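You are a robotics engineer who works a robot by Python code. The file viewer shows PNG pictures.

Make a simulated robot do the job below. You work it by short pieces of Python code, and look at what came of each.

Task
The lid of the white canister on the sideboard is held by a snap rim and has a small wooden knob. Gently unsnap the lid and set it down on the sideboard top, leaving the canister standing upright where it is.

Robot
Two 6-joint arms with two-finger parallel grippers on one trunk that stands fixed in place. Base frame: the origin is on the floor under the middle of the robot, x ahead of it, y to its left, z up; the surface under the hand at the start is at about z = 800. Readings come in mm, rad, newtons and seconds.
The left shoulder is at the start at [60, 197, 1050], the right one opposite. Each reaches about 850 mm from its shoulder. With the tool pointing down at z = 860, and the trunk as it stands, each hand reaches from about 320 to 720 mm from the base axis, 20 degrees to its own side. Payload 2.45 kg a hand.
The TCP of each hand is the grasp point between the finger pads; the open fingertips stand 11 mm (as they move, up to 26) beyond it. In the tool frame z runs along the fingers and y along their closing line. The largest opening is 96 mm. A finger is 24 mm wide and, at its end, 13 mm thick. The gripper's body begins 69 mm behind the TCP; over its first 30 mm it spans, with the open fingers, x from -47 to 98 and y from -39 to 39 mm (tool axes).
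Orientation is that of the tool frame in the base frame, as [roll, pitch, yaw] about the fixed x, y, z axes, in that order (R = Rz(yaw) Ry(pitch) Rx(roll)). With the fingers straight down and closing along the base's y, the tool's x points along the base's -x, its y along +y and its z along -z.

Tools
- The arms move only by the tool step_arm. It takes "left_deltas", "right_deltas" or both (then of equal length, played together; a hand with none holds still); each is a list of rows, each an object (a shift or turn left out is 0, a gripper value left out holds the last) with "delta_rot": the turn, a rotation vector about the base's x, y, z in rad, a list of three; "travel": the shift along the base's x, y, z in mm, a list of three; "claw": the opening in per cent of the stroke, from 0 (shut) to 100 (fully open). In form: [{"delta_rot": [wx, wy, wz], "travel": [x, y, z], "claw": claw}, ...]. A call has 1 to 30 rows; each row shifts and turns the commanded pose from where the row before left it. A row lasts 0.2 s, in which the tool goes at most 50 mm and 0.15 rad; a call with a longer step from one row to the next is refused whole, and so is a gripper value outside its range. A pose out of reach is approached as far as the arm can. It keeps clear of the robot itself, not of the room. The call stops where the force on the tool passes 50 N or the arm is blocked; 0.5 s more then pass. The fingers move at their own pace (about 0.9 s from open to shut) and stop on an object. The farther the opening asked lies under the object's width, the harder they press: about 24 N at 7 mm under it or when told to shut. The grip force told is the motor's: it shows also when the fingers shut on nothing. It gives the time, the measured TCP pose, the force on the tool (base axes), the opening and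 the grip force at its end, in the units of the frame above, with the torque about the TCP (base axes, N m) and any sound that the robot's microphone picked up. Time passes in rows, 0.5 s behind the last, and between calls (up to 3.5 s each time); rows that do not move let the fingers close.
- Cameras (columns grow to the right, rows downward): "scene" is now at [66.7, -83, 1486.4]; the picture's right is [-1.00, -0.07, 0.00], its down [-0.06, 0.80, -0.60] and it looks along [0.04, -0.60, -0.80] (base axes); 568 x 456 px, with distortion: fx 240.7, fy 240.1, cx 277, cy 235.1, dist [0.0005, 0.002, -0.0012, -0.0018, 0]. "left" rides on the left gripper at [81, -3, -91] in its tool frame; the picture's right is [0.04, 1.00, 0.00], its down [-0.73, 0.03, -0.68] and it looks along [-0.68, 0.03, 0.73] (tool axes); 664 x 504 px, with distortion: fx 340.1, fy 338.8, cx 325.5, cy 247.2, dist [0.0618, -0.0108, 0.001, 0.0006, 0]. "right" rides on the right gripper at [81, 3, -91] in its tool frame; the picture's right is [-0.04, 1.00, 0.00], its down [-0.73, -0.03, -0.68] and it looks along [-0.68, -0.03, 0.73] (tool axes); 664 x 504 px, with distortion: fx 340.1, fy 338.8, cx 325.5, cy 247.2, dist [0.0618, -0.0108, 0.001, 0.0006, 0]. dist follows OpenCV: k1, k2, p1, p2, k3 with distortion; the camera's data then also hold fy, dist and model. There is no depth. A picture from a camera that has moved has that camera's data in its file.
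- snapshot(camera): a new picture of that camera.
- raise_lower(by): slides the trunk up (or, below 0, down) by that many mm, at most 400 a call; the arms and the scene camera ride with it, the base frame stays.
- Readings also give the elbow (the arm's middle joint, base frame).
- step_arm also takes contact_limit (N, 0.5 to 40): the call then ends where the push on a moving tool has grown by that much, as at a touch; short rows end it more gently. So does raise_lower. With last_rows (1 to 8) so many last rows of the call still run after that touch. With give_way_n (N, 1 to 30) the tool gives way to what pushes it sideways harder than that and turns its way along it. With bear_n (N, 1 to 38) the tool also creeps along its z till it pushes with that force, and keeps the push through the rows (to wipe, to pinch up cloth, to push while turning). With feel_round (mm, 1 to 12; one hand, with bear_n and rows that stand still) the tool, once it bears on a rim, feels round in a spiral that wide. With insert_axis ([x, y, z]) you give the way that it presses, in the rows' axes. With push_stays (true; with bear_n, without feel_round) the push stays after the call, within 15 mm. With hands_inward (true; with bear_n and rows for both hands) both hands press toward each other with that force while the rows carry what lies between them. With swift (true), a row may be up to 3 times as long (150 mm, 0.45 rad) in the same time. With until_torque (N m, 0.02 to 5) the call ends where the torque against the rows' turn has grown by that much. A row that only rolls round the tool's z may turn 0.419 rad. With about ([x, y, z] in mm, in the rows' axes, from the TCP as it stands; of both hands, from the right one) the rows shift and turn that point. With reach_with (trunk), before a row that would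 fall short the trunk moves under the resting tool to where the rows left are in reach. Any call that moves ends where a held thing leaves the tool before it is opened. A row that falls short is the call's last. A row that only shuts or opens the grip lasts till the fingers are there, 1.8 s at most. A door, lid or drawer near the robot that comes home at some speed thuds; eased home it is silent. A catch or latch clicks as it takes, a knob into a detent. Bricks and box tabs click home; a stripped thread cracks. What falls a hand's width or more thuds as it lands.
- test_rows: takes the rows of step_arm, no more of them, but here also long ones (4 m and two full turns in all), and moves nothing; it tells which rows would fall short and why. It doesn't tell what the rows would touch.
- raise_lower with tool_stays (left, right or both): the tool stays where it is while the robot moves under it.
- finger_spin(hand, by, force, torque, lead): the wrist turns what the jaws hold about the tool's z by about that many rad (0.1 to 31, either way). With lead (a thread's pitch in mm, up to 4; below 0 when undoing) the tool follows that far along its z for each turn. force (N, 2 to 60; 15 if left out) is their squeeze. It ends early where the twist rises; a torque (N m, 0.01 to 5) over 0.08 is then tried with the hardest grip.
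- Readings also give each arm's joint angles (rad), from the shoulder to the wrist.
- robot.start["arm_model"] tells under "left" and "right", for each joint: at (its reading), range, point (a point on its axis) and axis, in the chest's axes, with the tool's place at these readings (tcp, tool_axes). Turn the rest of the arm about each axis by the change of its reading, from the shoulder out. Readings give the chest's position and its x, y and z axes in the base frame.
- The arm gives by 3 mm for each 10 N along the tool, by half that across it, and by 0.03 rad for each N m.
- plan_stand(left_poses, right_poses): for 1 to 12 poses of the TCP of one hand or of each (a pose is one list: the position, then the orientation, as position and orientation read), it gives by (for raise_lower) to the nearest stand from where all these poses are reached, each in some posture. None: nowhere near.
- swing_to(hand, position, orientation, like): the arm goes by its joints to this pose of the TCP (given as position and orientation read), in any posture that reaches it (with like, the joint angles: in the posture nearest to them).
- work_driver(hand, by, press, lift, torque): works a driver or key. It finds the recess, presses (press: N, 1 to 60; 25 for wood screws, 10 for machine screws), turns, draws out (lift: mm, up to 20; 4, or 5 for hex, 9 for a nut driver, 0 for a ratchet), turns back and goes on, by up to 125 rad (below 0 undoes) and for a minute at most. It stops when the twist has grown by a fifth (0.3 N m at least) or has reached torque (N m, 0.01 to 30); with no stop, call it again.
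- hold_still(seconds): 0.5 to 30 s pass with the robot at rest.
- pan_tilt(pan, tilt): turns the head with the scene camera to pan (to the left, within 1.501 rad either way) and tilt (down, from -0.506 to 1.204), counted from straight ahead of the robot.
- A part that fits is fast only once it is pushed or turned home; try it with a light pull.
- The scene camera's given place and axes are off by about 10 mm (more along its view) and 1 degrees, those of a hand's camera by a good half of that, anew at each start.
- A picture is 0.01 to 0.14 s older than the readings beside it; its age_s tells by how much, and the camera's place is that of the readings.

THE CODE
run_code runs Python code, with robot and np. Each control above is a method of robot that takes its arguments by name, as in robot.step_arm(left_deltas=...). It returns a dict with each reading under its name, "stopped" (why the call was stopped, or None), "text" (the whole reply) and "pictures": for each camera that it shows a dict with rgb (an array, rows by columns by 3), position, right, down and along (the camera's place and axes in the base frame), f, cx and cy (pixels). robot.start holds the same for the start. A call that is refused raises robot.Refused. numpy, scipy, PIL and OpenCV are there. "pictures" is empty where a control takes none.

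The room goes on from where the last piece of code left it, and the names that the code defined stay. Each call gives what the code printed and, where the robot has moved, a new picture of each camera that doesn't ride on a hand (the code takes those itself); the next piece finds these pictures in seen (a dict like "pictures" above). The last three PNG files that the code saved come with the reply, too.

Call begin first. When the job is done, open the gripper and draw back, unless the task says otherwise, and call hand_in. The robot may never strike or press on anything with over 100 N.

Request:
begin()

```text
The code runs in /workdir/runs/start0.
time: 0.0
left_position: [472.3, -43.9, 1111.1]
left_orientation: [3.141, 0.0, -3.142]
left_force: [0.2, -0.1, -0.5]
left_ft_torque: [-0.01, -0.03, 0.01]
left_width: 96.1
left_gripper_force: 0.0
left_joint angles: [-0.667, 0.688, 0.0, 1.185, -0.274, 1.494, 0.719]
left_elbow: [248.0, 139.1, 1322.6]
right_position: [341.4, -502.7, 1099.2]
right_orientation: [3.141, 0.002, 3.14]
right_force: [-0.5, -0.5, -0.4]
right_ft_torque: [-0.04, 0.01, 0.02]
right_width: 96.1
right_gripper_force: 0.1
right_joint angles: [0.604, 0.059, 0.0, 1.536, -0.293, 1.351, -0.569]
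right_elbow: [102.8, -339.9, 1350.4]
trunk travel left (down, up): [-525.0, 65.0]
chest position: [-0.2, 0.1, 1047.5]
chest axes: [[1.0, 0.0, -0.0005], [0.0, 1.0, 0.0], [0.0005, 0.0, 1.0]]
head pan, tilt: [-1.499, 0.927]
at 0 s; pictures: scene
```

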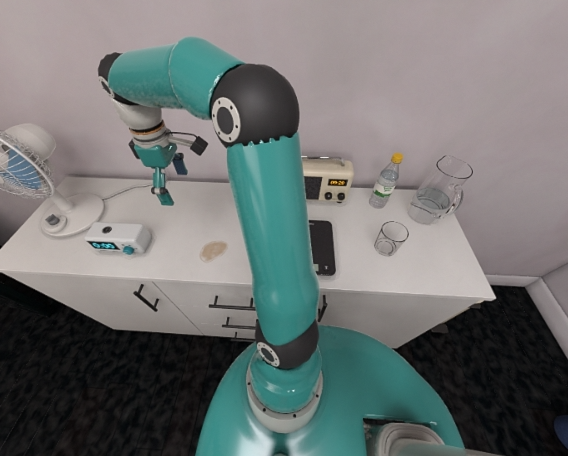

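```python
from PIL import Image
import json
print({k:(v if k!='pictures' else None) for k,v in robot.start.items() if k not in('text',)})
def save(p,name,scale=1):
    im=Image.fromarray(p['rgb'])
    if scale!=1: im=im.resize((int(im.width*scale),int(im.height*scale)),Image.LANCZOS)
    im.save(name)
for c in ['left','right']:
    r=robot.snapshot(camera=c)
    p=r['pictures'][c]
    print({k:v for k,v in p.items() if k!='rgb'})
    save(p,c+'.png')
save(robot.start['pictures']['scene'],'scene0.png',2)
```

```text
{'stopped': None, 'time': 0.0, 'left_position': [472.3, -43.9, 1111.1], 'left_orientation': [3.141, 0.0, -3.142], 'left_force': [0.2, -0.1, -0.5], 'left_ft_torque': [-0.01, -0.03, 0.01], 'left_width': 96.1, 'left_gripper_force': 0.0, 'left_joint angles': [-0.667, 0.688, 0.0, 1.185, -0.274, 1.494, 0.719], 'left_elbow': [248.0, 139.1, 1322.6], 'right_position': [341.4, -502.7, 1099.2], 'right_orientation': [3.141, 0.002, 3.14], 'right_force': [-0.5, -0.5, -0.4], 'right_ft_torque': [-0.04, 0.01, 0.02], 'right_width': 96.1, 'right_gripper_force': 0.1, 'right_joint angles': [0.604, 0.059, 0.0, 1.536, -0.293, 1.351, -0.569], 'right_elbow': [102.8, -339.9, 1350.4], 'trunk travel left (down, up)': [-525.0, 65.0], 'chest position': [-0.2, 0.1, 1047.5], 'chest axes': [[1.0, 0.0, -0.0005], [0.0, 1.0, 0.0], [0.0005, 0.0, 1.0]], 'head pan, tilt': [-1.499, 0.927], 'pictures': None, 'arm_model': {'left': {'at': [-0.66654, 0.68801, 0.0, 1.1849, -0.27367, 1.49365, 0.71873], 'range': [[-2.25147, 2.25147], [-1.46608, 2.05949], [0.0, 0.0], [0.03491, 2.56563], [-2.86234, 2.86234], [-2.00713, 2.00713], [-3.00197, 3.00197]], 'point': [[59.6, 143.0, -147.0], [59.5, 197.2, 1.5], [109.6, 186.8, 87.9], [248.0, 138.8, 274.3], [324.8, 84.4, 301.4], [470.3, -42.9, 286.5], [470.3, -42.9, 216.5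]], 'axis': [[-0.0005, 0.3429, 0.9394], [0.6184, 0.7383, -0.2692], [0.0, 0.0, 0.0], [0.6184, 0.7383, -0.2692], [-0.7504, 0.6565, 0.0767], [0.6585, 0.7526, 0.0003], [-0.0004, 0.0, 1.0]], 'slides': [False, False, False, False, False, False, False], 'tcp': [470.4, -42.9, 64.9], 'tool_axes': [[-1.0, 0.0001, -0.0004], [0.0001, 1.0, 0.0], [0.0004, 0.0, -1.0]]}, 'right': {'at': [0.60458, 0.05899, 0.0, 1.53606, -0.29287, 1.35158, -0.56845], 'range': [[-2.25147, 2.25147], [-1.46608, 2.05949], [0.0, 0.0], [0.03491, 2.56563], [-2.86234, 2.86234], [-2.00713, 2.00713], [-3.00197, 3.00197]], 'point': [[59.6, -142.9, -147.0], [59.5, -197.2, 1.5], [64.3, -234.7, 94.6], [104.7, -340.5, 302.8], [180.5, -401.1, 316.1], [340.0, -503.0, 274.0], [340.1, -503.0, 204.0]], 'axis': [[0.0005, 0.3429, -0.9394], [0.5682, 0.7729, 0.2824], [0.0, 0.0, 0.0], [0.5682, 0.7729, 0.2824], [0.8226, -0.5255, -0.2171], [0.5384, 0.8427, 0.0005], [0.0006, 0.0002, -1.0]], 'slides': [False, False, False, False, False, False, False], 'tcp': [340.2, -502.9, 52.4], 'tool_axes': [[-1.0, 0.0001, -0.0006], [0.0001, 1.0, 0.0002], [0.0006, 0.0002, -1.0]]}}}
{'position': array([ 390.5,  -46.6, 1202.1]), 'right': array([-3.890e-02,  9.992e-01,  4.000e-04]), 'down': array([0.735 , 0.0283, 0.6776]), 'along': array([ 0.677 ,  0.0266, -0.7355]), 'f': 340.1, 'cx': 325.5, 'cy': 247.2, 'fy': 338.8, 'dist': array([ 0.0618, -0.0108,  0.001 ,  0.0006,  0.    ]), 'model': 'radial', 'age_s': 0.122}
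{'position': array([ 259.8, -499.5, 1189.5]), 'right': array([ 0.0422,  0.9991, -0.    ]), 'down': array([ 0.7348, -0.031 ,  0.6776]), 'along': array([ 0.677 , -0.0286, -0.7354]), 'f': 340.1, 'cx': 325.5, 'cy': 247.2, 'fy': 338.8, 'dist': array([ 0.0618, -0.0108,  0.001 ,  0.0006,  0.    ]), 'model': 'radial', 'age_s': 0.127}
at 0 s; pictures: left.png, right.png, scene0.png
```

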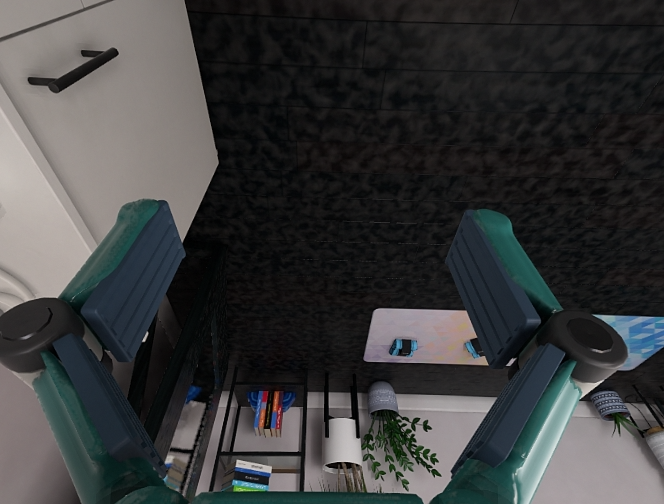

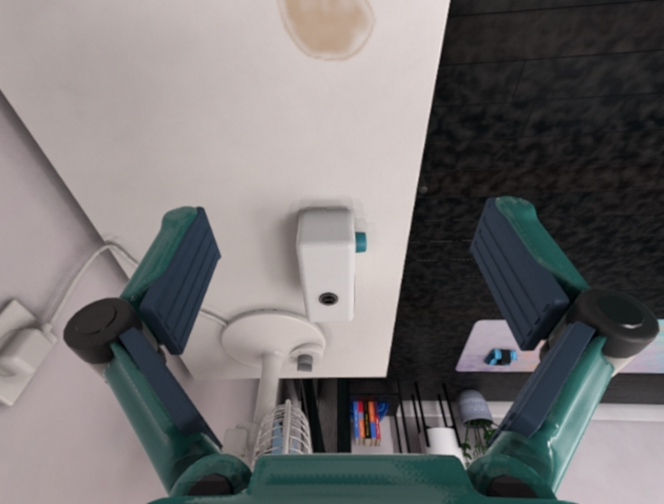

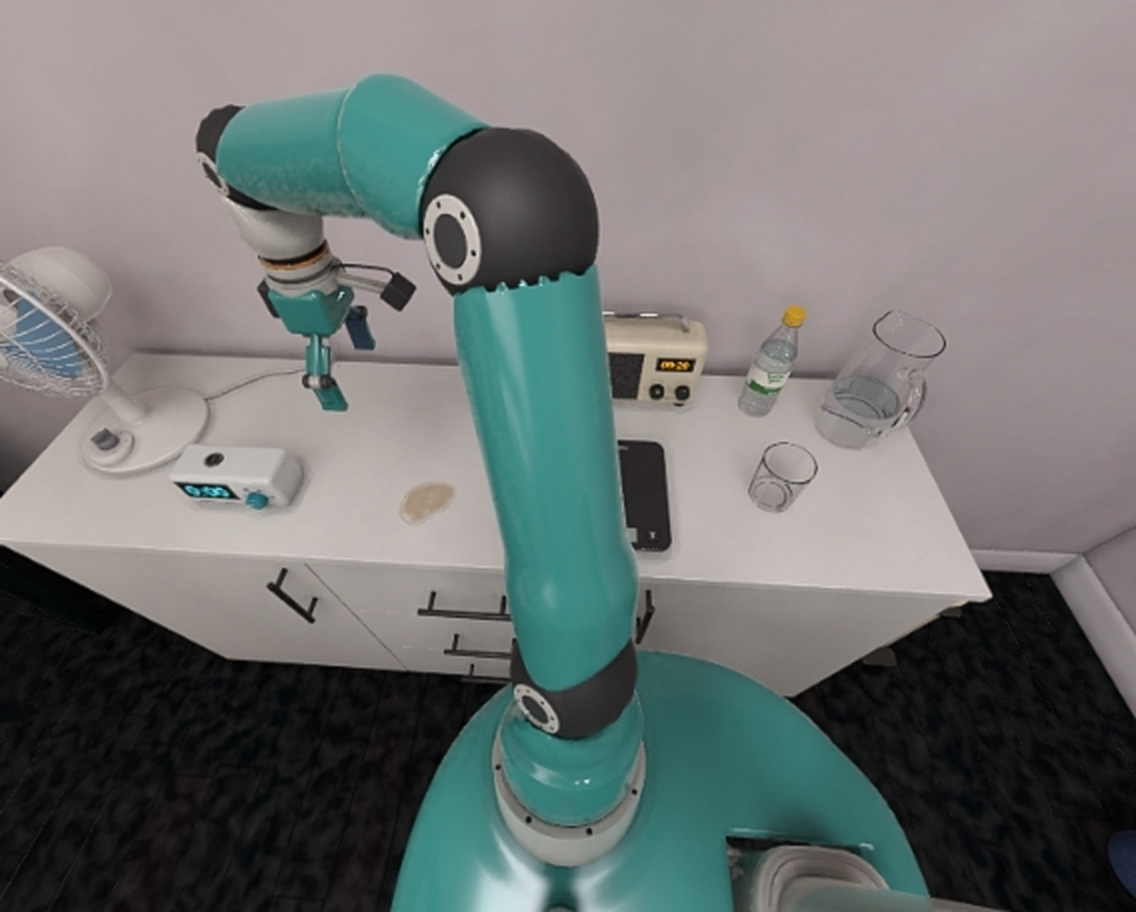

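```python
import cv2
from scipy.spatial.transform import Rotation as Rot
np.set_printoptions(precision=3,suppress=True)
def proj(p,P):
    P=np.atleast_2d(np.array(P,float))-p['position']
    X=np.stack([P@p['right'],P@p['down'],P@p['along']],1)
    K=np.array([[p['f'],0,p['cx']],[0,p.get('fy',p['f']),p['cy']],[0,0,1]])
    return cv2.projectPoints(X,np.zeros(3),np.zeros(3),K,np.array(p['dist'],float))[0][:,0]
def ray(p,u,v):
    K=np.array([[p['f'],0,p['cx']],[0,p.get('fy',p['f']),p['cy']],[0,0,1]])
    x,y=cv2.undistortPoints(np.array([[[u,v]]],float),K,np.array(p['dist'],float))[0,0]
    d=x*np.array(p['right'])+y*np.array(p['down'])+np.array(p['along'])
    return d/np.linalg.norm(d)
def atz(p,u,v,z):
    d=ray(p,u,v);o=np.array(p['position']);return o+d*(z-o[2])/d[2]
S0=robot.start['pictures']['scene']
for n,(u,v) in dict(fr=(495,299),fl=(0,271),bl=(67,176),br=(425,190),stain=(213,251),scale=(334,274),clock=(140,255),radio=(345,203)).items():
    print(n,atz(S0,u,v,800))
rows=[{'travel':[25,40,0]} for i in range(5)]
print(robot.test_rows(right_deltas=rows)['text'])
r=robot.step_arm(right_deltas=rows)
print(r['text'])
```

```text
fr [-562.534 -404.952  800.   ]
fl [ 969.127 -390.769  800.   ]
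bl [1033.391 -852.493  800.   ]
br [-495.356 -875.505  800.   ]
stain [ 314.651 -514.519  800.   ]
scale [ -89.273 -455.495  800.   ]
clock [ 554.088 -481.197  800.   ]
radio [-155.225 -776.038  800.   ]
every row is in reach
time: 2.2
left_position: [471.6, -43.3, 1111.3]
left_orientation: [3.141, -0.002, -3.142]
left_force: [-0.3, 0.7, -0.6]
left_ft_torque: [-0.03, 0.01, -0.02]
left_width: 96.1
left_gripper_force: 0.1
left_joint angles: [-0.667, 0.689, 0.0, 1.185, -0.274, 1.492, 0.719]
left_elbow: [249.6, 138.0, 1322.4]
right_position: [465.4, -304.1, 1101.1]
right_orientation: [3.141, 0.0, 3.14]
right_force: [0.0, -0.1, -0.2]
right_ft_torque: [0.01, 0.0, 0.0]
right_width: 96.1
right_gripper_force: 0.1
right_joint angles: [0.016, 0.253, 0.0, 1.513, -0.356, 1.384, 0.052]
right_elbow: [177.6, -304.5, 1346.1]
right joints allow a turn about the tool's z of: [2.967, -2.967]
trunk travel left (down, up): [-525.0, 65.0]
chest position: [-0.1, 0.1, 1047.5]
chest axes: [[1.0, 0.0, -0.0007], [0.0, 1.0, 0.0], [0.0007, 0.0, 1.0]]
head pan, tilt: [-1.499, 0.927]
at 2 s; pictures: scene
```

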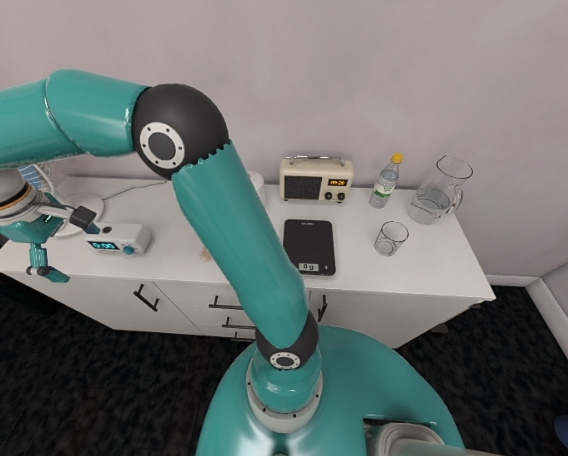

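```python
state={}
def upd(r):
    for k,v in r.items():
        if k not in('text','pictures'): state[k]=v
    return r
upd(r)
def pose(h='right'):
    return np.array(state[h+'_position'],float),Rot.from_euler('xyz',state[h+'_orientation'])
def Rdown(yaw_deg):
    return Rot.from_euler('z',yaw_deg,degrees=True)*Rot.from_matrix(np.diag([-1,1,-1]))
def mkrows(P,R=None,h='right',step=40,rstep=0.12,claw=None,frm=None):
    p0,R0=frm if frm else pose(h)
    d=np.array(P,float)-p0
    w=(R*R0.inv()).as_rotvec() if R is not None else np.zeros(3)
    n=int(max(1,np.ceil(np.linalg.norm(d)/step),np.ceil(np.linalg.norm(w)/rstep)))
    rows=[{'travel':(d/n).tolist(),'delta_rot':(w/n).tolist()} for i in range(n)]
    if claw is not None:
        for x in rows:x['claw']=claw
    return rows
def brief(r,h='right'):
    print('stopped',r['stopped'],'| t',r['time'],'pos',r[h+'_position'],'ori',r[h+'_orientation'],'F',r[h+'_force'],'T',r[h+'_ft_torque'],'w',r[h+'_width'],'gf',r[h+'_gripper_force'],'elbow',r[h+'_elbow'])
    for l in r['text'].split('\n'):
        if not l.startswith(('time','left_','right_','trunk','chest','head')): print('   ',l)
def go(P,R=None,h='right',step=40,rstep=0.12,claw=None,**kw):
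    rows=mkrows(P,R,h,step,rstep,claw)
    t=robot.test_rows(**{h+'_deltas':rows})['text']
    if 'every row is in reach' not in t:
        print('NOT MOVED:',t);return None
    r=upd(robot.step_arm(**{h+'_deltas':rows},**kw));brief(r,h);return r
def snap(c='right',name=None,scale=1.5):
    p=robot.snapshot(camera=c)['pictures'][c]
    save(p,(name or c)+'.png',scale);return p
r=go([230,-520,1120],Rdown(-90))
A=snap('right','A')
```

```text
stopped None | t 5.6 pos [230.6, -518.5, 1119.9] ori [3.14, -0.002, 1.573] F [0.3, 0.6, -0.2] T [0.01, -0.02, 0.0] w 96.1 gf 0.1 elbow [45.8, -299.0, 1368.4]
    right joints allow a turn about the tool's z of: [2.269, -3.665]
at 6 s; pictures: scene, A.png
```

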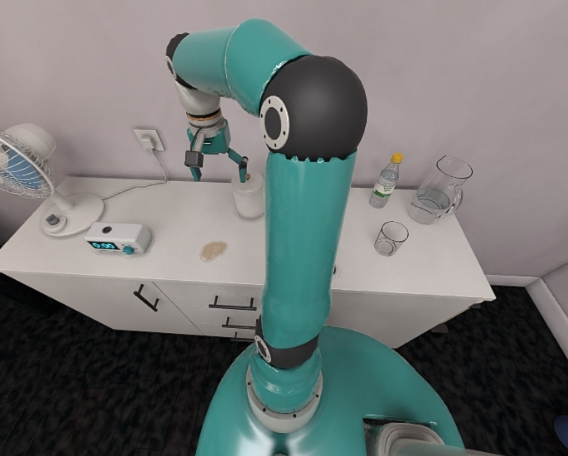

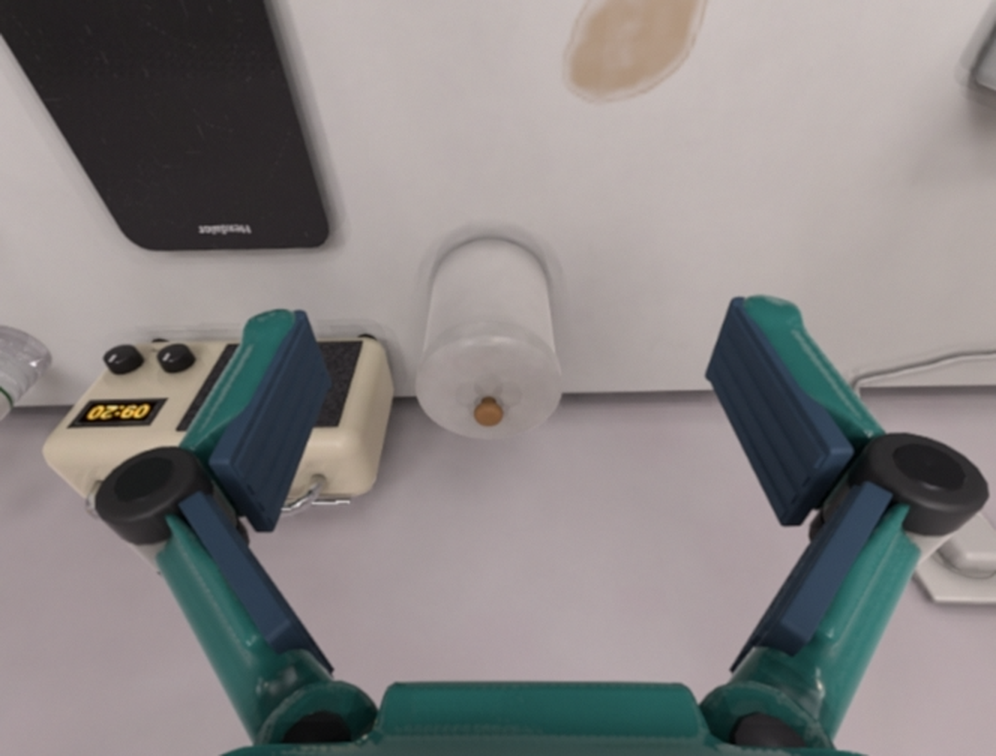

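```python
def crop(p,u,v,hw,hh,name,scale=5,gamma=None):
    u0=int(max(0,u-hw));v0=int(max(0,v-hh))
    im=Image.fromarray(p['rgb'][v0:int(v+hh),u0:int(u+hw)])
    im=im.resize((im.width*scale,im.height*scale),Image.BICUBIC)
    if gamma:
        a=np.array(im).astype(float);lo,hi=gamma;im=Image.fromarray(np.clip((a-lo)/(hi-lo)*255,0,255).astype(np.uint8))
    im.save(name);print(name,'origin',u0,v0,'scale',scale)
crop(A,325,225,80,90,'Ac.png',5,(90,220))
r=go([300,-600,1060],Rdown(-110))
B=snap('right','B')
r=go([150,-600,1060],Rdown(-70))
C=snap('right','C')
```

```text
Ac.png origin 245 135 scale 5
stopped None | t 6.9 pos [299.8, -600.9, 1059.8] ori [-3.133, -0.001, 1.219] F [-0.2, -0.2, 0.5] T [-0.03, 0.0, -0.02] w 96.1 gf 0.1 elbow [122.2, -380.6, 1325.9]
    right joints allow a turn about the tool's z of: [1.92, -4.014]
stopped None | t 8.6 pos [148.9, -600.1, 1058.9] ori [3.134, 0.003, 1.919] F [-0.3, 0.5, -0.1] T [0.02, 0.02, -0.01] w 96.1 gf 0.0 elbow [65.6, -338.4, 1358.4]
    right joints allow a turn about the tool's z of: [2.967, -2.967]
at 9 s; pictures: scene, Ac.png, B.png, C.png
```

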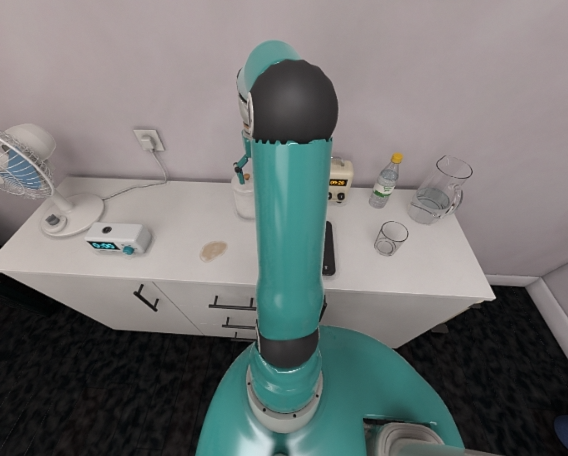

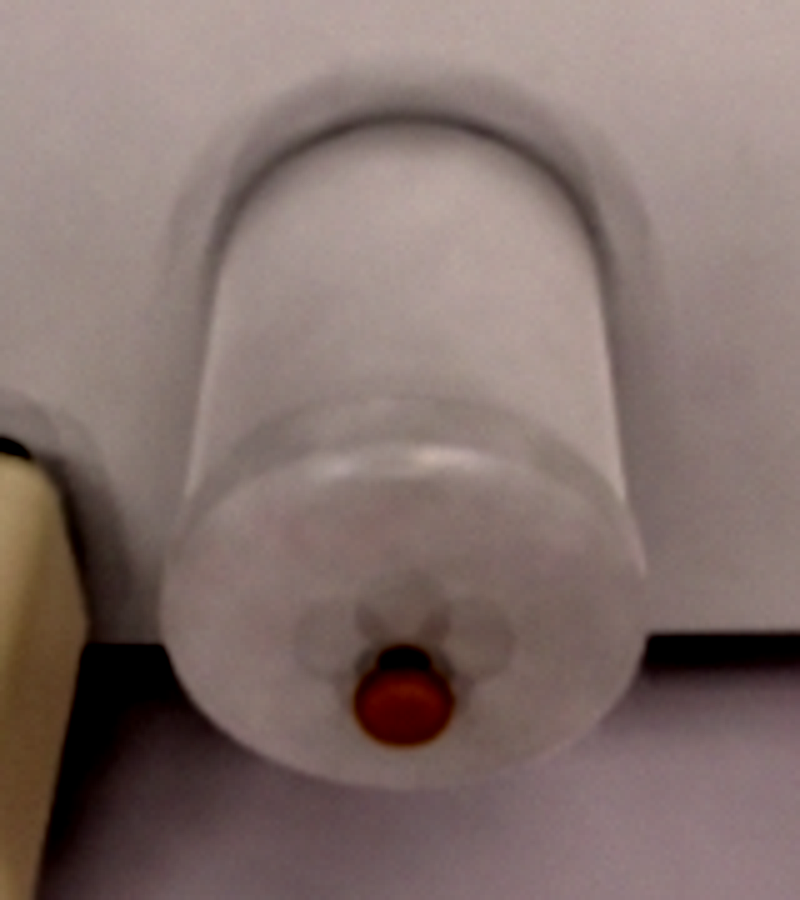

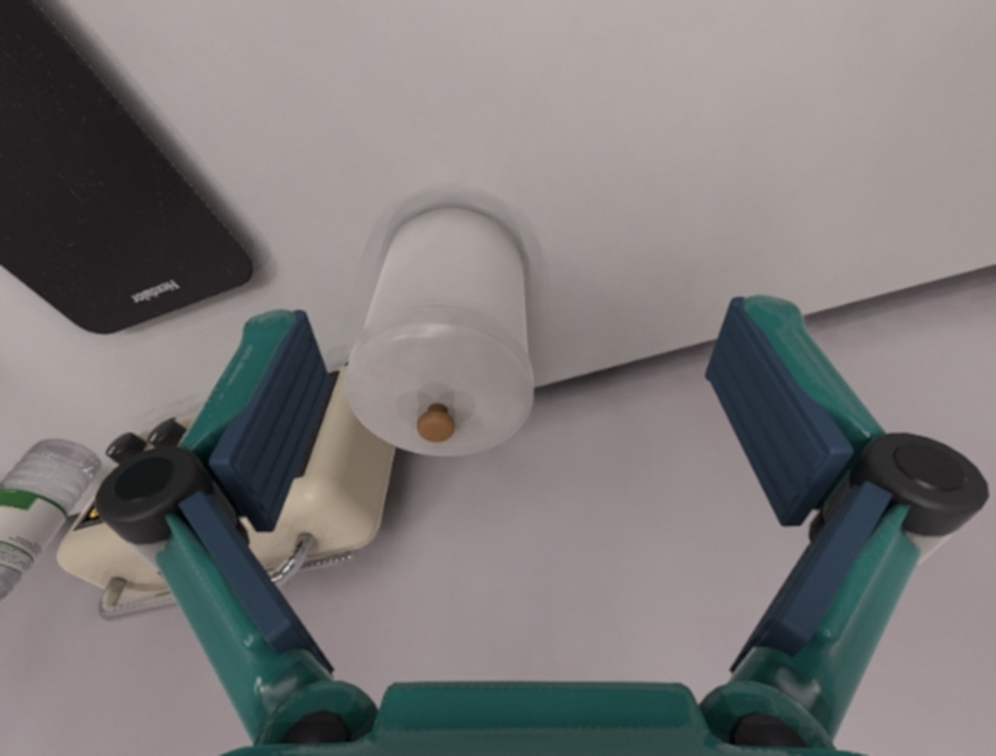

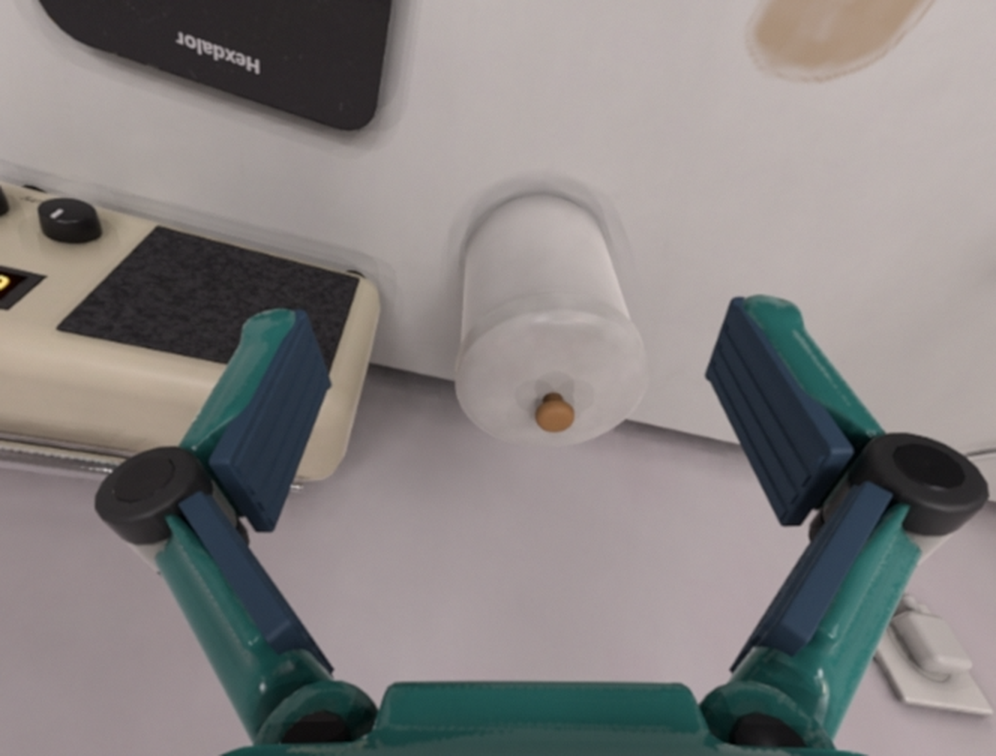

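```python
def tri(obs):
    M=np.zeros((3,3));b=np.zeros(3)
    for p,u,v in obs:
        d=ray(p,u,v);Q=np.eye(3)-np.outer(d,d);M+=Q;b+=Q@p['position']
    X=np.linalg.solve(M,b)
    return X,[proj(p,X)[0]-[u,v] for p,u,v in obs]
f=lambda p,u,v:(p,(u+.5)/1.5-.5,(v+.5)/1.5-.5)
K,e=tri([f(A,488,412),f(B,436,424),f(C,554,414)]);print('knob',K,e)
print('lid centre',tri([f(A,488,388),f(B,441,388),f(C,551,382)]))
print('scale corner',tri([f(A,321,241),f(B,250,277),f(C,367,122)]))
print('radio foot',tri([f(A,367,336),f(C,356,272)]))
print('stain tip',atz(*f(A,603,99),800),atz(*f(C,812,77),800))
for z in (780,790,800,810):
    print(z,'base front',atz(*f(A,490,238),z),atz(*f(B,455,207),z),atz(*f(C,535,193),z))
for p,u1,u2,v in((A,416,562,385),(B,348,534,388),(C,456,647,378)):
    a=ray(*f(p,u1,v));b=ray(*f(p,u2,v));D=np.linalg.norm(K-[0,0,18]-p['position'])
    print('lid dia',2*D*np.sin(np.arccos(a@b)/2))
crop(B,293,220,80,100,'Bc.png',5,(70,220))
crop(C,367,212,80,100,'Cc.png',5,(90,220))
print(json.dumps(robot.start['arm_model']['left']))
```

```text
knob [ 221.293 -710.581  958.464] [array([0.144, 1.231]), array([-0.477, -1.717]), array([-0.23,  0.14])]
lid centre (array([ 222.041, -710.591,  932.181]), [array([0.782, 0.307]), array([-0.567,  0.021]), array([-0.499, -0.4  ])])
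scale corner (array([  84.863, -645.013,  817.295]), [array([1.441, 1.025]), array([-2.787, -3.986]), array([-1.969,  3.853])])
radio foot (array([  90.863, -769.344,  787.171]), [array([-0.215, -0.463]), array([0.09 , 0.648])])
stain tip [ 310.638 -549.088  800.   ] [ 333.678 -545.001  800.   ]
780 base front [ 224.755 -665.505  780.   ] [ 240.45  -672.369  780.   ] [ 206.927 -665.769  780.   ]
790 base front [ 224.921 -660.188  790.   ] [ 242.92  -668.373  790.   ] [ 204.621 -661.88   790.   ]
800 base front [ 225.088 -654.872  800.   ] [ 245.389 -664.377  800.   ] [ 202.316 -657.992  800.   ]
810 base front [ 225.254 -649.555  810.   ] [ 247.859 -660.382  810.   ] [ 200.01  -654.103  810.   ]
lid dia 108.61756327832136
lid dia 106.15918812176783
lid dia 107.19985582954757
Bc.png origin 213 120 scale 5
Cc.png origin 287 112 scale 5
{"at": [-0.66654, 0.68801, 0.0, 1.1849, -0.27367, 1.49365, 0.71873], "range": [[-2.25147, 2.25147], [-1.46608, 2.05949], [0.0, 0.0], [0.03491, 2.56563], [-2.86234, 2.86234], [-2.00713, 2.00713], [-3.00197, 3.00197]], "point": [[59.6, 143.0, -147.0], [59.5, 197.2, 1.5], [109.6, 186.8, 87.9], [248.0, 138.8, 274.3], [324.8, 84.4, 301.4], [470.3, -42.9, 286.5], [470.3, -42.9, 216.5]], "axis": [[-0.0005, 0.3429, 0.9394], [0.6184, 0.7383, -0.2692], [0.0, 0.0, 0.0], [0.6184, 0.7383, -0.2692], [-0.7504, 0.6565, 0.0767], [0.6585, 0.7526, 0.0003], [-0.0004, 0.0, 1.0]], "slides": [false, false, false, false, false, false, false], "tcp": [470.4, -42.9, 64.9], "tool_axes": [[-1.0, 0.0001, -0.0004], [0.0001, 1.0, 0.0], [0.0004, 0.0, -1.0]]}
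at 9 s; pictures: Bc.png, Cc.png
```

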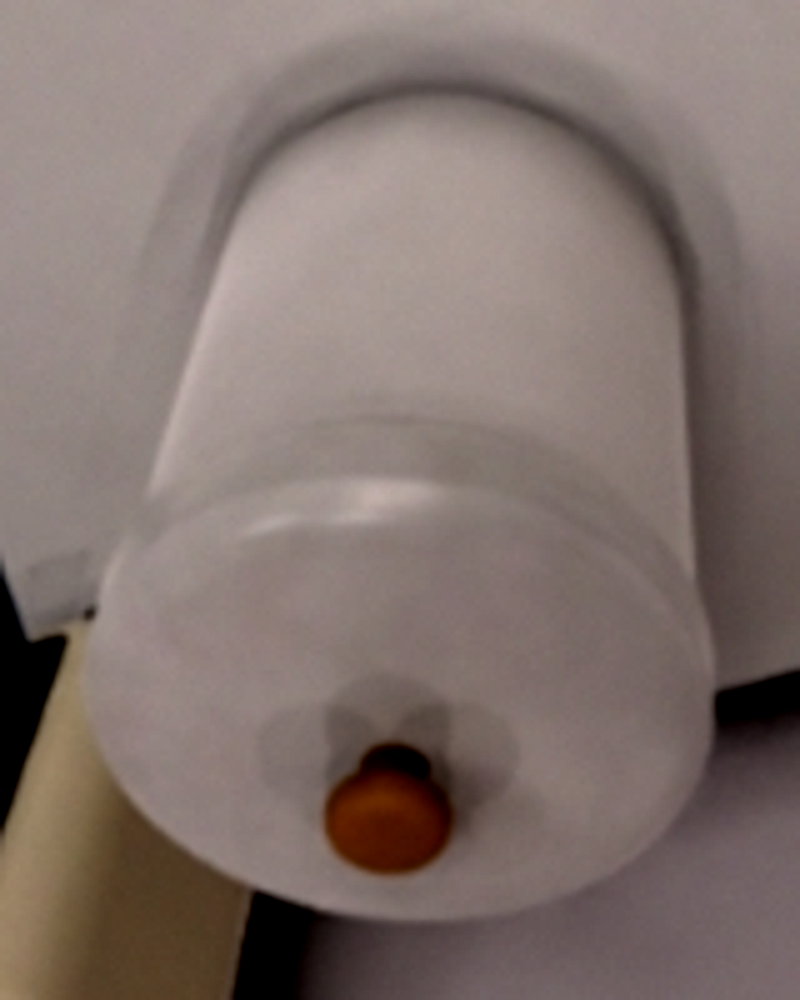

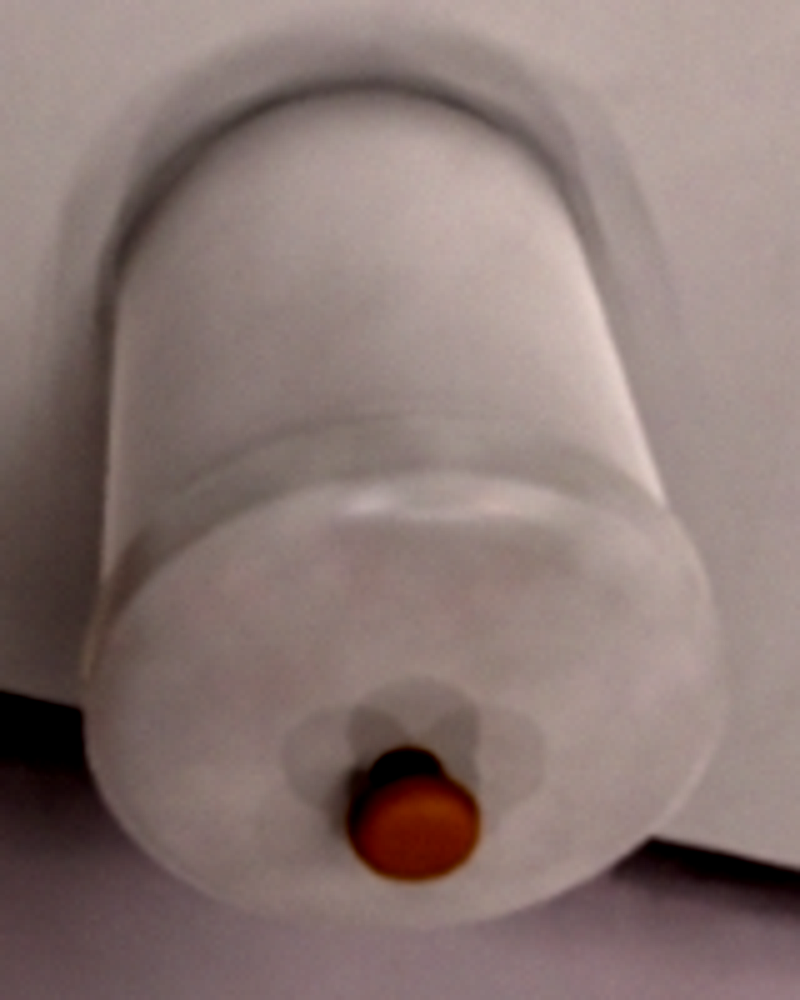

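```python
def ori(R): return R.as_euler('xyz').tolist()
for P,Rr in (([221,-670,860],Rot.from_euler('x',-80,degrees=True)*Rdown(-90)),([221,-640,900],Rot.from_euler('x',-80,degrees=True)*Rdown(-90)),([221,-660,930],Rot.from_euler('x',-45,degrees=True)*Rdown(-90))):
    print(P,robot.plan_stand(left_poses=[P+ori(Rr)])['text'])
Rs=Rot.from_euler('x',-30,degrees=True)*Rdown(-90)
print(Rs.as_matrix())
r=go([221,-590,1000],Rs)
if r:
    r=go([221,-610,950],Rs,step=25)
    D=snap('right','D')
```

```text
[221, -670, 860] by: None
[221, -640, 900] by: None
[221, -660, 930] by: None
[[-0.     1.     0.   ]
 [ 0.866  0.    -0.5  ]
 [-0.5   -0.    -0.866]]
stopped None | t 10.2 pos [222.5, -590.5, 1001.0] ori [-3.139, 0.522, 1.579] F [-0.1, 0.6, -0.8] T [0.02, 0.04, -0.01] w 96.1 gf 0.1 elbow [58.9, -315.6, 1366.3]
    right joints allow a turn about the tool's z of: [1.571, -4.363]
stopped None | t 11.2 pos [221.2, -609.6, 949.1] ori [-3.139, 0.528, 1.567] F [0.6, 0.7, 0.2] T [-0.03, -0.02, -0.02] w 96.1 gf 0.0 elbow [87.0, -350.1, 1352.2]
    right joints allow a turn about the tool's z of: [1.396, -4.538]
at 11 s; pictures: scene, D.png
```

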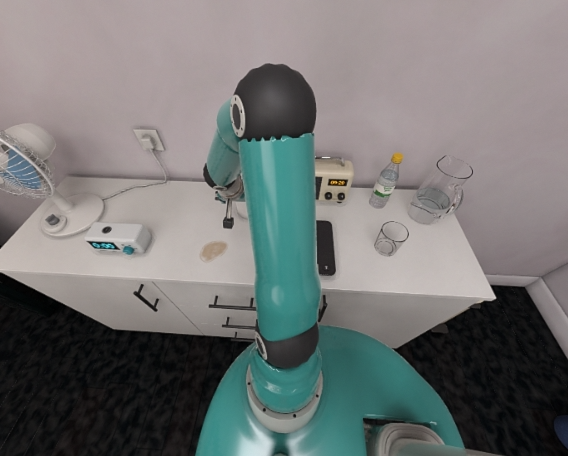

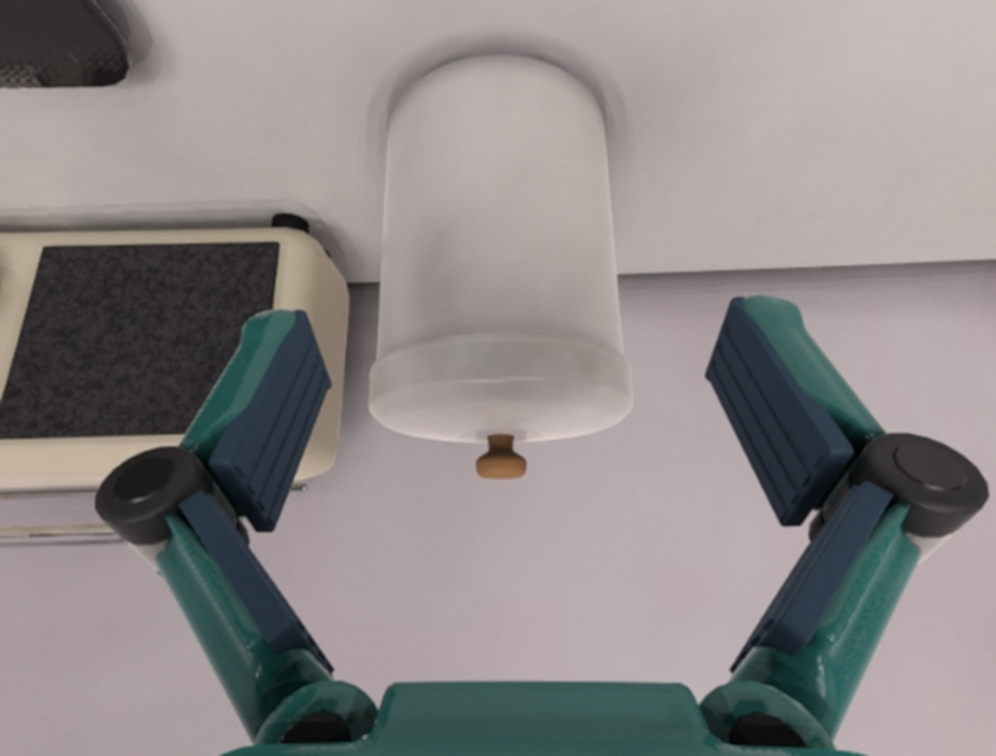

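```python
crop(D,333,265,100,70,'Dc.png',5)
views={'A':A,'B':B,'C':C,'D':D}
r=go([221,-620,1010],Rs)
r=go([221,-700,1010],Rdown(-90));views['E']=snap('right','E')
r=go([215,-711,1010],Rdown(-10));views['F']=snap('right','F')
```

```text
Dc.png origin 233 195 scale 5
stopped None | t 12.0 pos [221.4, -618.9, 1011.4] ori [3.139, 0.522, 1.573] F [-0.3, -0.4, 0.1] T [-0.02, -0.04, -0.04] w 96.1 gf 0.1 elbow [65.4, -323.0, 1363.7]
    right joints allow a turn about the tool's z of: [1.745, -4.189]
stopped None | t 13.5 pos [221.1, -698.7, 1009.2] ori [-3.136, -0.009, 1.567] F [-0.3, 0.0, -0.4] T [0.01, 0.0, -0.02] w 96.1 gf 0.0 elbow [116.8, -436.1, 1279.3]
    right joints allow a turn about the tool's z of: [2.618, -3.316]
stopped None | t 16.3 pos [213.3, -712.7, 1009.7] ori [3.137, 0.009, 2.969] F [1.6, -0.2, -1.2] T [0.02, 0.0, -0.02] w 96.1 gf 0.0 elbow [116.1, -441.7, 1272.2]
    right joints allow a turn about the tool's z of: [4.014, -1.92]
at 16 s; pictures: scene, Dc.png, E.png, F.png
```

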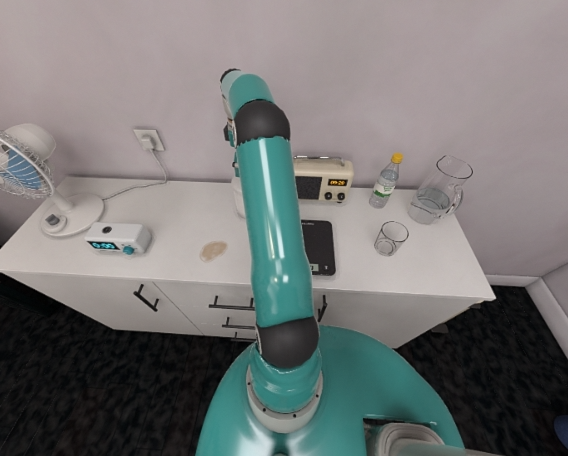

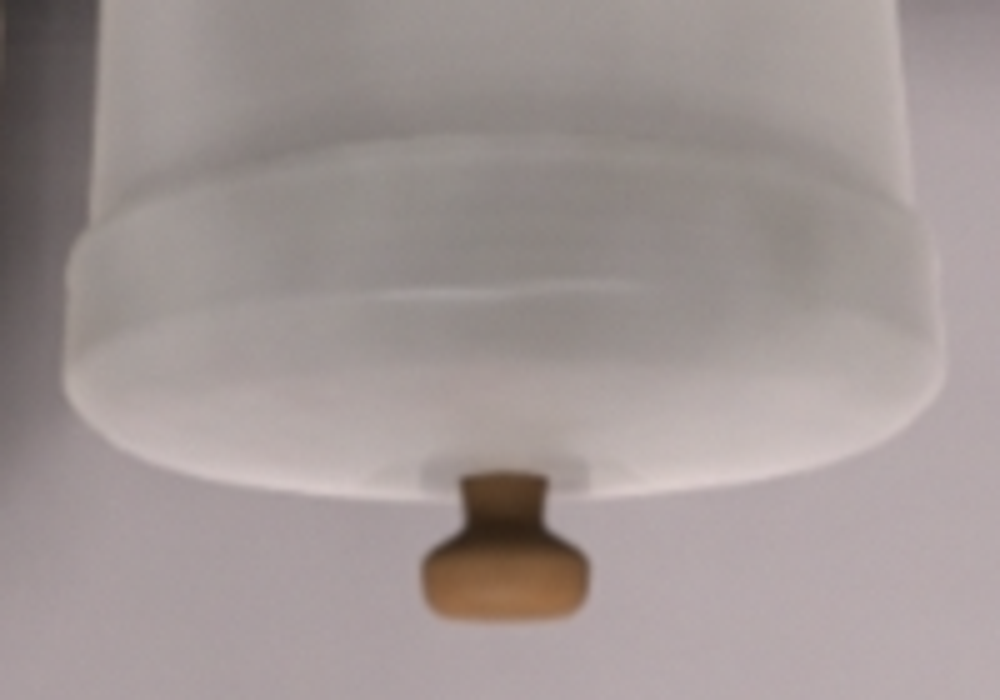

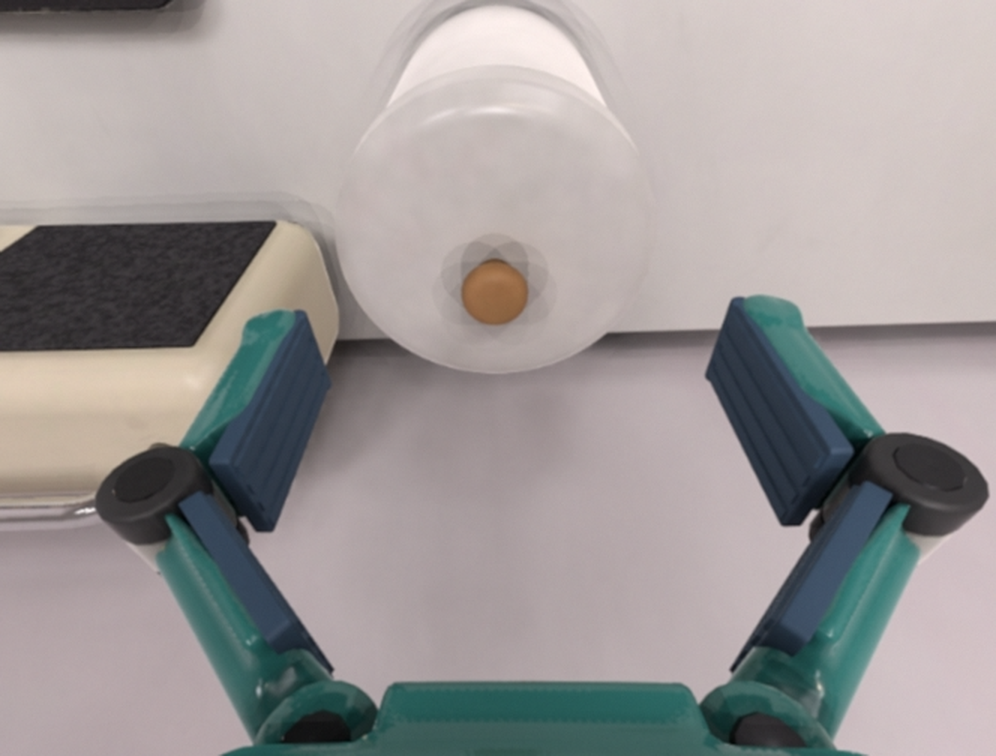

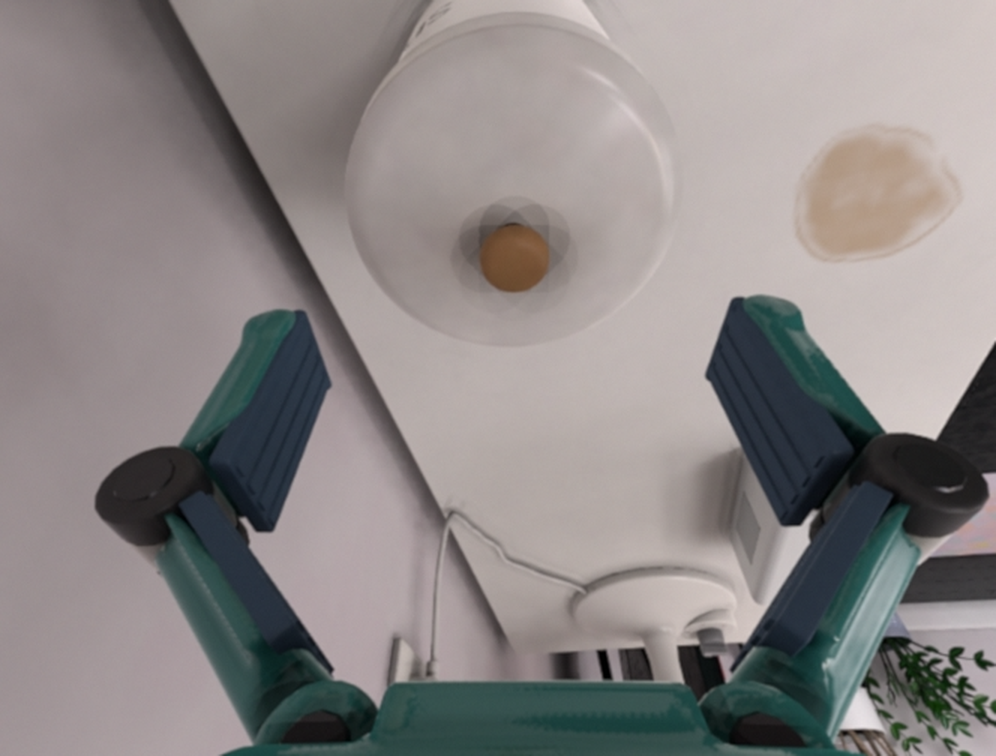

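```python
r=go([225,-705,1010],Rdown(-170));views['G']=snap('right','G')
r=go([221,-711,1010],Rdown(-90))
r=upd(robot.step_arm(right_deltas=[{'claw':0}]));brief(r)
views['H']=snap('right','H')
def knob(p,guess):
    u,v=proj(p,guess)[0]
    a=p['rgb'].astype(float)
    m=((a[...,0]-a[...,2])/(a.sum(2)+1)>0.14)
    yy,xx=np.mgrid[:m.shape[0],:m.shape[1]]
    m&=np.hypot(xx-u,yy-v)<45
    n,lab,st,ce=cv2.connectedComponentsWithStats(m.astype(np.uint8))
    i=1+np.argmax(st[1:,4]);m=lab==i
    return m,st[i],ce[i]
for k,p in views.items():
    m,st,ce=knob(p,K);print(k,st,ce,proj(p,K))
```

```text
stopped None | t 21.6 pos [225.0, -706.1, 1011.2] ori [-3.141, -0.003, 0.17] F [-0.5, -0.4, 0.0] T [-0.04, 0.0, 0.0] w 96.1 gf 0.1 elbow [118.8, -441.5, 1276.5]
    right joints allow a turn about the tool's z of: [1.222, -4.712]
stopped None | t 24.4 pos [222.9, -709.9, 1008.7] ori [-3.14, 0.0, 1.577] F [0.2, 0.3, -0.4] T [0.0, -0.02, -0.01] w 96.1 gf 0.0 elbow [122.4, -443.4, 1270.8]
    right joints allow a turn about the tool's z of: [2.618, -3.316]
stopped None | t 25.5 pos [223.2, -710.4, 1008.6] ori [-3.139, 0.0, 1.577] F [-0.4, -0.6, 1.1] T [0.07, -0.02, 0.01] w 0.0 gf 17.6 elbow [121.0, -442.1, 1270.7]
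    right joints allow a turn about the tool's z of: [2.618, -3.316]
A [316 265  19  19 261] [325.161 274.517] [[325.311 275.731]]
B [278 269  25  25 452] [290.332 282.217] [[290.023 280.783]]
C [357 262  25  26 472] [369.191 275.432] [[368.936 275.974]]
D [318 290  32  29 645] [333.487 306.153] [[333.875 304.17 ]]
E [ 308  173   44   43 1452] [329.423 194.685] [[330.574 192.074]]
F [ 320  149   46   46 1628] [342.433 171.561] [[333.571 183.145]]
G [ 329  169   44   43 1454] [350.114 190.485] [[337.716 174.153]]
H [ 303  153   45   36 1032] [323.604 168.879] [[326.614 172.792]]
at 26 s; pictures: scene, G.png, H.png
```

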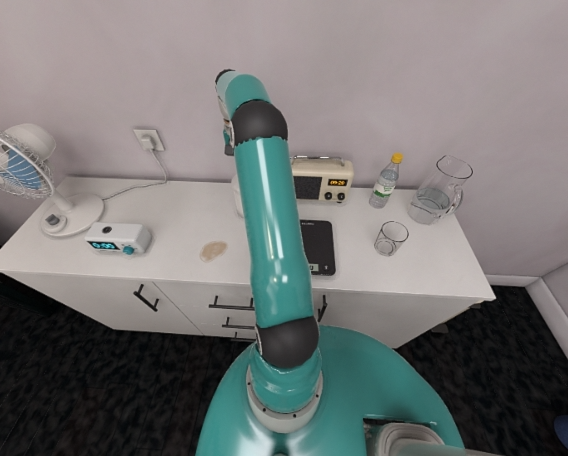

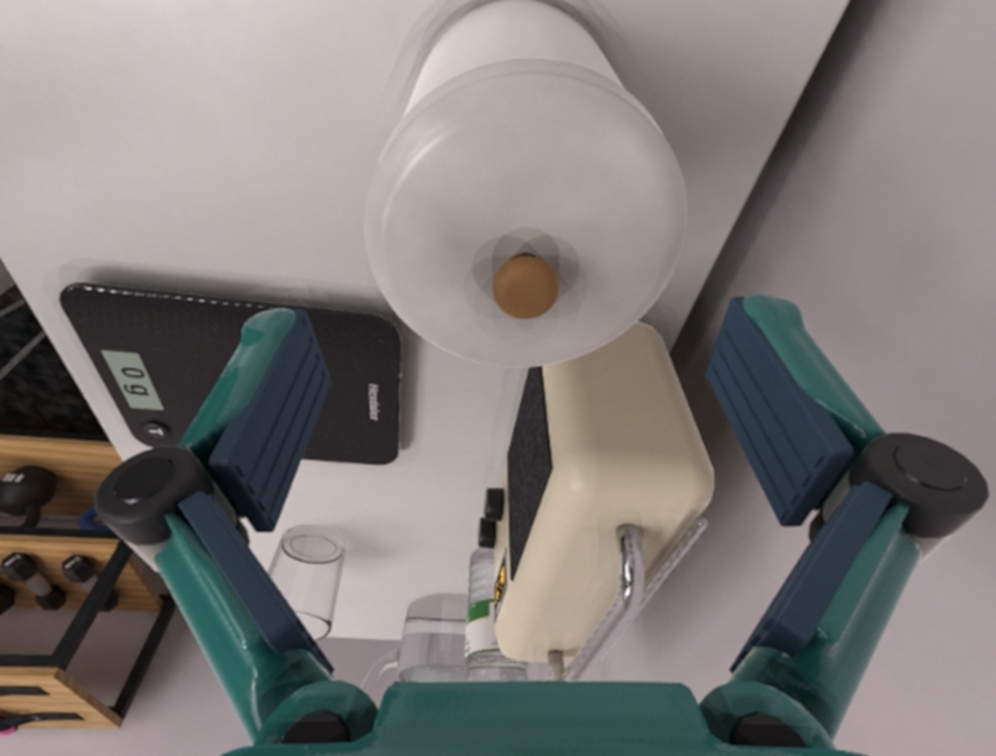

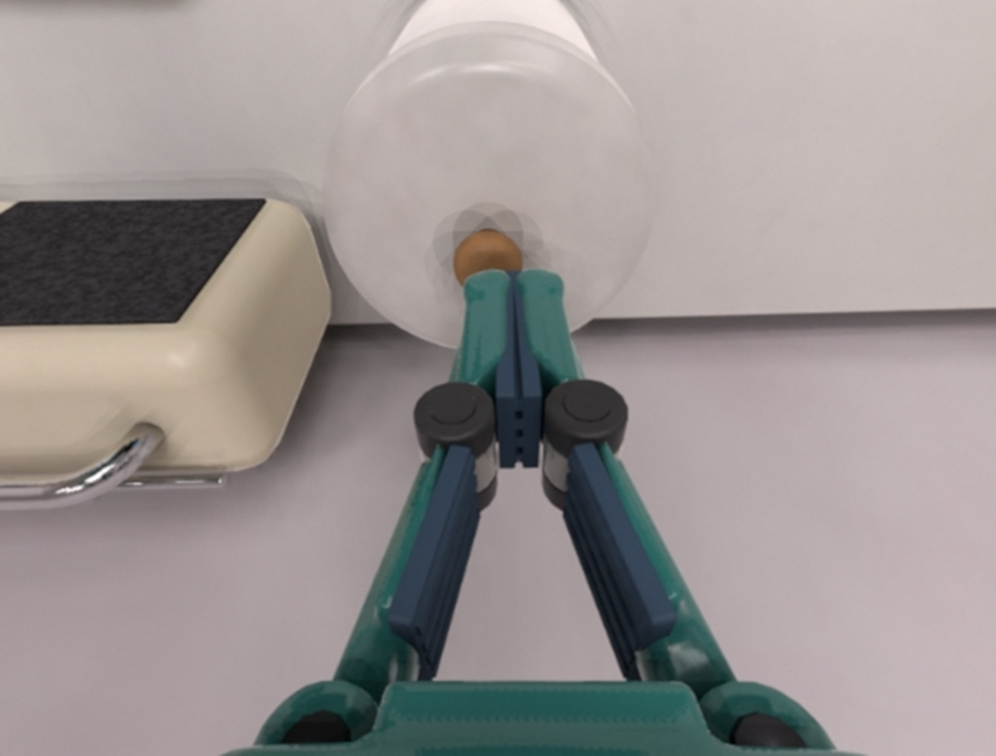

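```python
from scipy.optimize import least_squares
obs={'A':f(A,488,412)[1:],'B':f(B,436,424)[1:],'C':f(C,554,414)[1:],'D':(333.8,311.0),'E':(329.4,194.7),'F':(342.4,171.6),'G':(350.1,190.5),'H':(325,174.7)}
def corr(p,x):
    M=np.stack([p['right'],p['down'],p['along']],1)
    q=dict(p);q['position']=p['position']+M@x[:3]
    M2=M@Rot.from_rotvec(x[3:6]).as_matrix()
    q['right'],q['down'],q['along']=M2.T
    return q
def res(x):
    o=[(proj(corr(views[k],x),x[6:9])[0]-obs[k])/0.7 for k in obs]
    return np.concatenate(o+[x[:3]/5,x[3:6]/0.012])
s=least_squares(res,np.r_[np.zeros(6),K]);X=s.x
print(X,'\n',s.fun,'\n sd',np.sqrt(np.diag(np.linalg.inv(s.jac.T@s.jac))))
Kn=X[6:9]
cv={k:corr(p,X) for k,p in views.items()}
p0,R0=pose()
print('tcp line proj',proj(cv['H'],[p0+R0.apply([12,0,z]) for z in (0,11,26)])*1.5)
def aty(p,u,v,y):
    d=ray(p,u,v);o=np.array(p['position']);return o+d*(y-o[1])/d[1]
g=lambda u,v:(233+(u+.5)/5-.5,195+(v+.5)/5-.5)
for n,(u,v) in dict(headL=(421,575),headR=(591,575),top=(506,612),stemL=(465,520),stemR=(545,520),stembase=(503,480),lidL=(64,380),lidR=(946,365),skirtL=(68,275),bodyL=(92,200),bodyR=(913,180)).items():
    print(n,aty(cv['D'],*g(u,v),Kn[1]))
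print('front rim',aty(cv['D'],*g(500,133),Kn[1]+53.5),aty(cv['D'],*g(500,292),Kn[1]+52))
print('front base',aty(cv['D'],*f(D,495,54)[1:],Kn[1]+48),aty(cv['E'],*f(D,495,5)[1:],Kn[1]+48),aty(cv['A'],*f(D,490,238)[1:],Kn[1]+48))
print('stain',tri([f(cv['A'],603,99),f(cv['C'],812,77)]))
for (u,v) in ((795,205),(870,125),(960,195),(840,261)): print('stain',atz(*f(cv['F'],u,v),800))
for (u,v) in ((400,320),(398,462),(62,290)): print('scale',atz(*f(cv['G'],u,v),815))
for (u,v) in ((165,0),(450,515)): print('back edge',atz(*f(cv['F'],u,v),800))
print('clock',atz(*f(cv['F'],740,450),800),atz(*f(cv['F'],730,530),800))
```

```text
[  -5.146    3.695   -3.845   -0.017   -0.007   -0.004  214.026 -711.162
  970.337] 
 [ 0.498  0.685 -0.481  1.161  0.765 -1.074 -1.367 -0.626 -0.99   0.723
  1.794  0.289  0.351 -2.41  -0.682  1.496 -1.029  0.739 -0.769 -1.39
 -0.557 -0.368] 
 sd [0.736 2.408 3.261 0.004 0.004 0.006 0.231 0.205 2.773]
tcp line proj [[521.71  304.29 ]
 [520.043 277.644]
 [518.092 246.18 ]]
headL [ 203.719 -711.162  969.594]
headR [ 225.524 -711.162  969.908]
top [ 214.566 -711.162  974.413]
stemL [ 209.461 -711.162  962.635]
stemR [ 219.822 -711.162  962.802]
stembase [ 214.48  -711.162  957.511]
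lidL [ 155.872 -711.162  942.893]
lidR [ 272.628 -711.162  943.263]
skirtL [ 155.597 -711.162  928.224]
bodyL [ 158.349 -711.162  917.491]
bodyR [ 270.522 -711.162  917.575]
front rim [ 216.023 -657.662  929.03 ] [ 215.706 -659.162  945.968]
front base [ 216.06  -663.162  802.51 ] [ 215.599 -663.162  796.371] [ 216.078 -663.162  805.916]
stain (array([ 294.826, -545.477,  855.561]), [array([1.551, 4.395]), array([ 0.847, -6.397])])
stain [ 319.754 -549.529  800.   ]
stain [ 279.41  -520.173  800.   ]
stain [ 335.171 -457.827  800.   ]
stain [ 368.861 -513.236  800.   ]
scale [  69.366 -652.547  815.   ]
scale [-102.798 -652.574  815.   ]
scale [  63.437 -429.542  815.   ]
back edge [ 147.205 -862.421  800.   ]
back edge [ 635.205 -856.452  800.   ]
clock [ 574.303 -551.947  800.   ] [ 730.815 -546.312  800.   ]
at 26 s; pictures: none, as the robot has not moved
```

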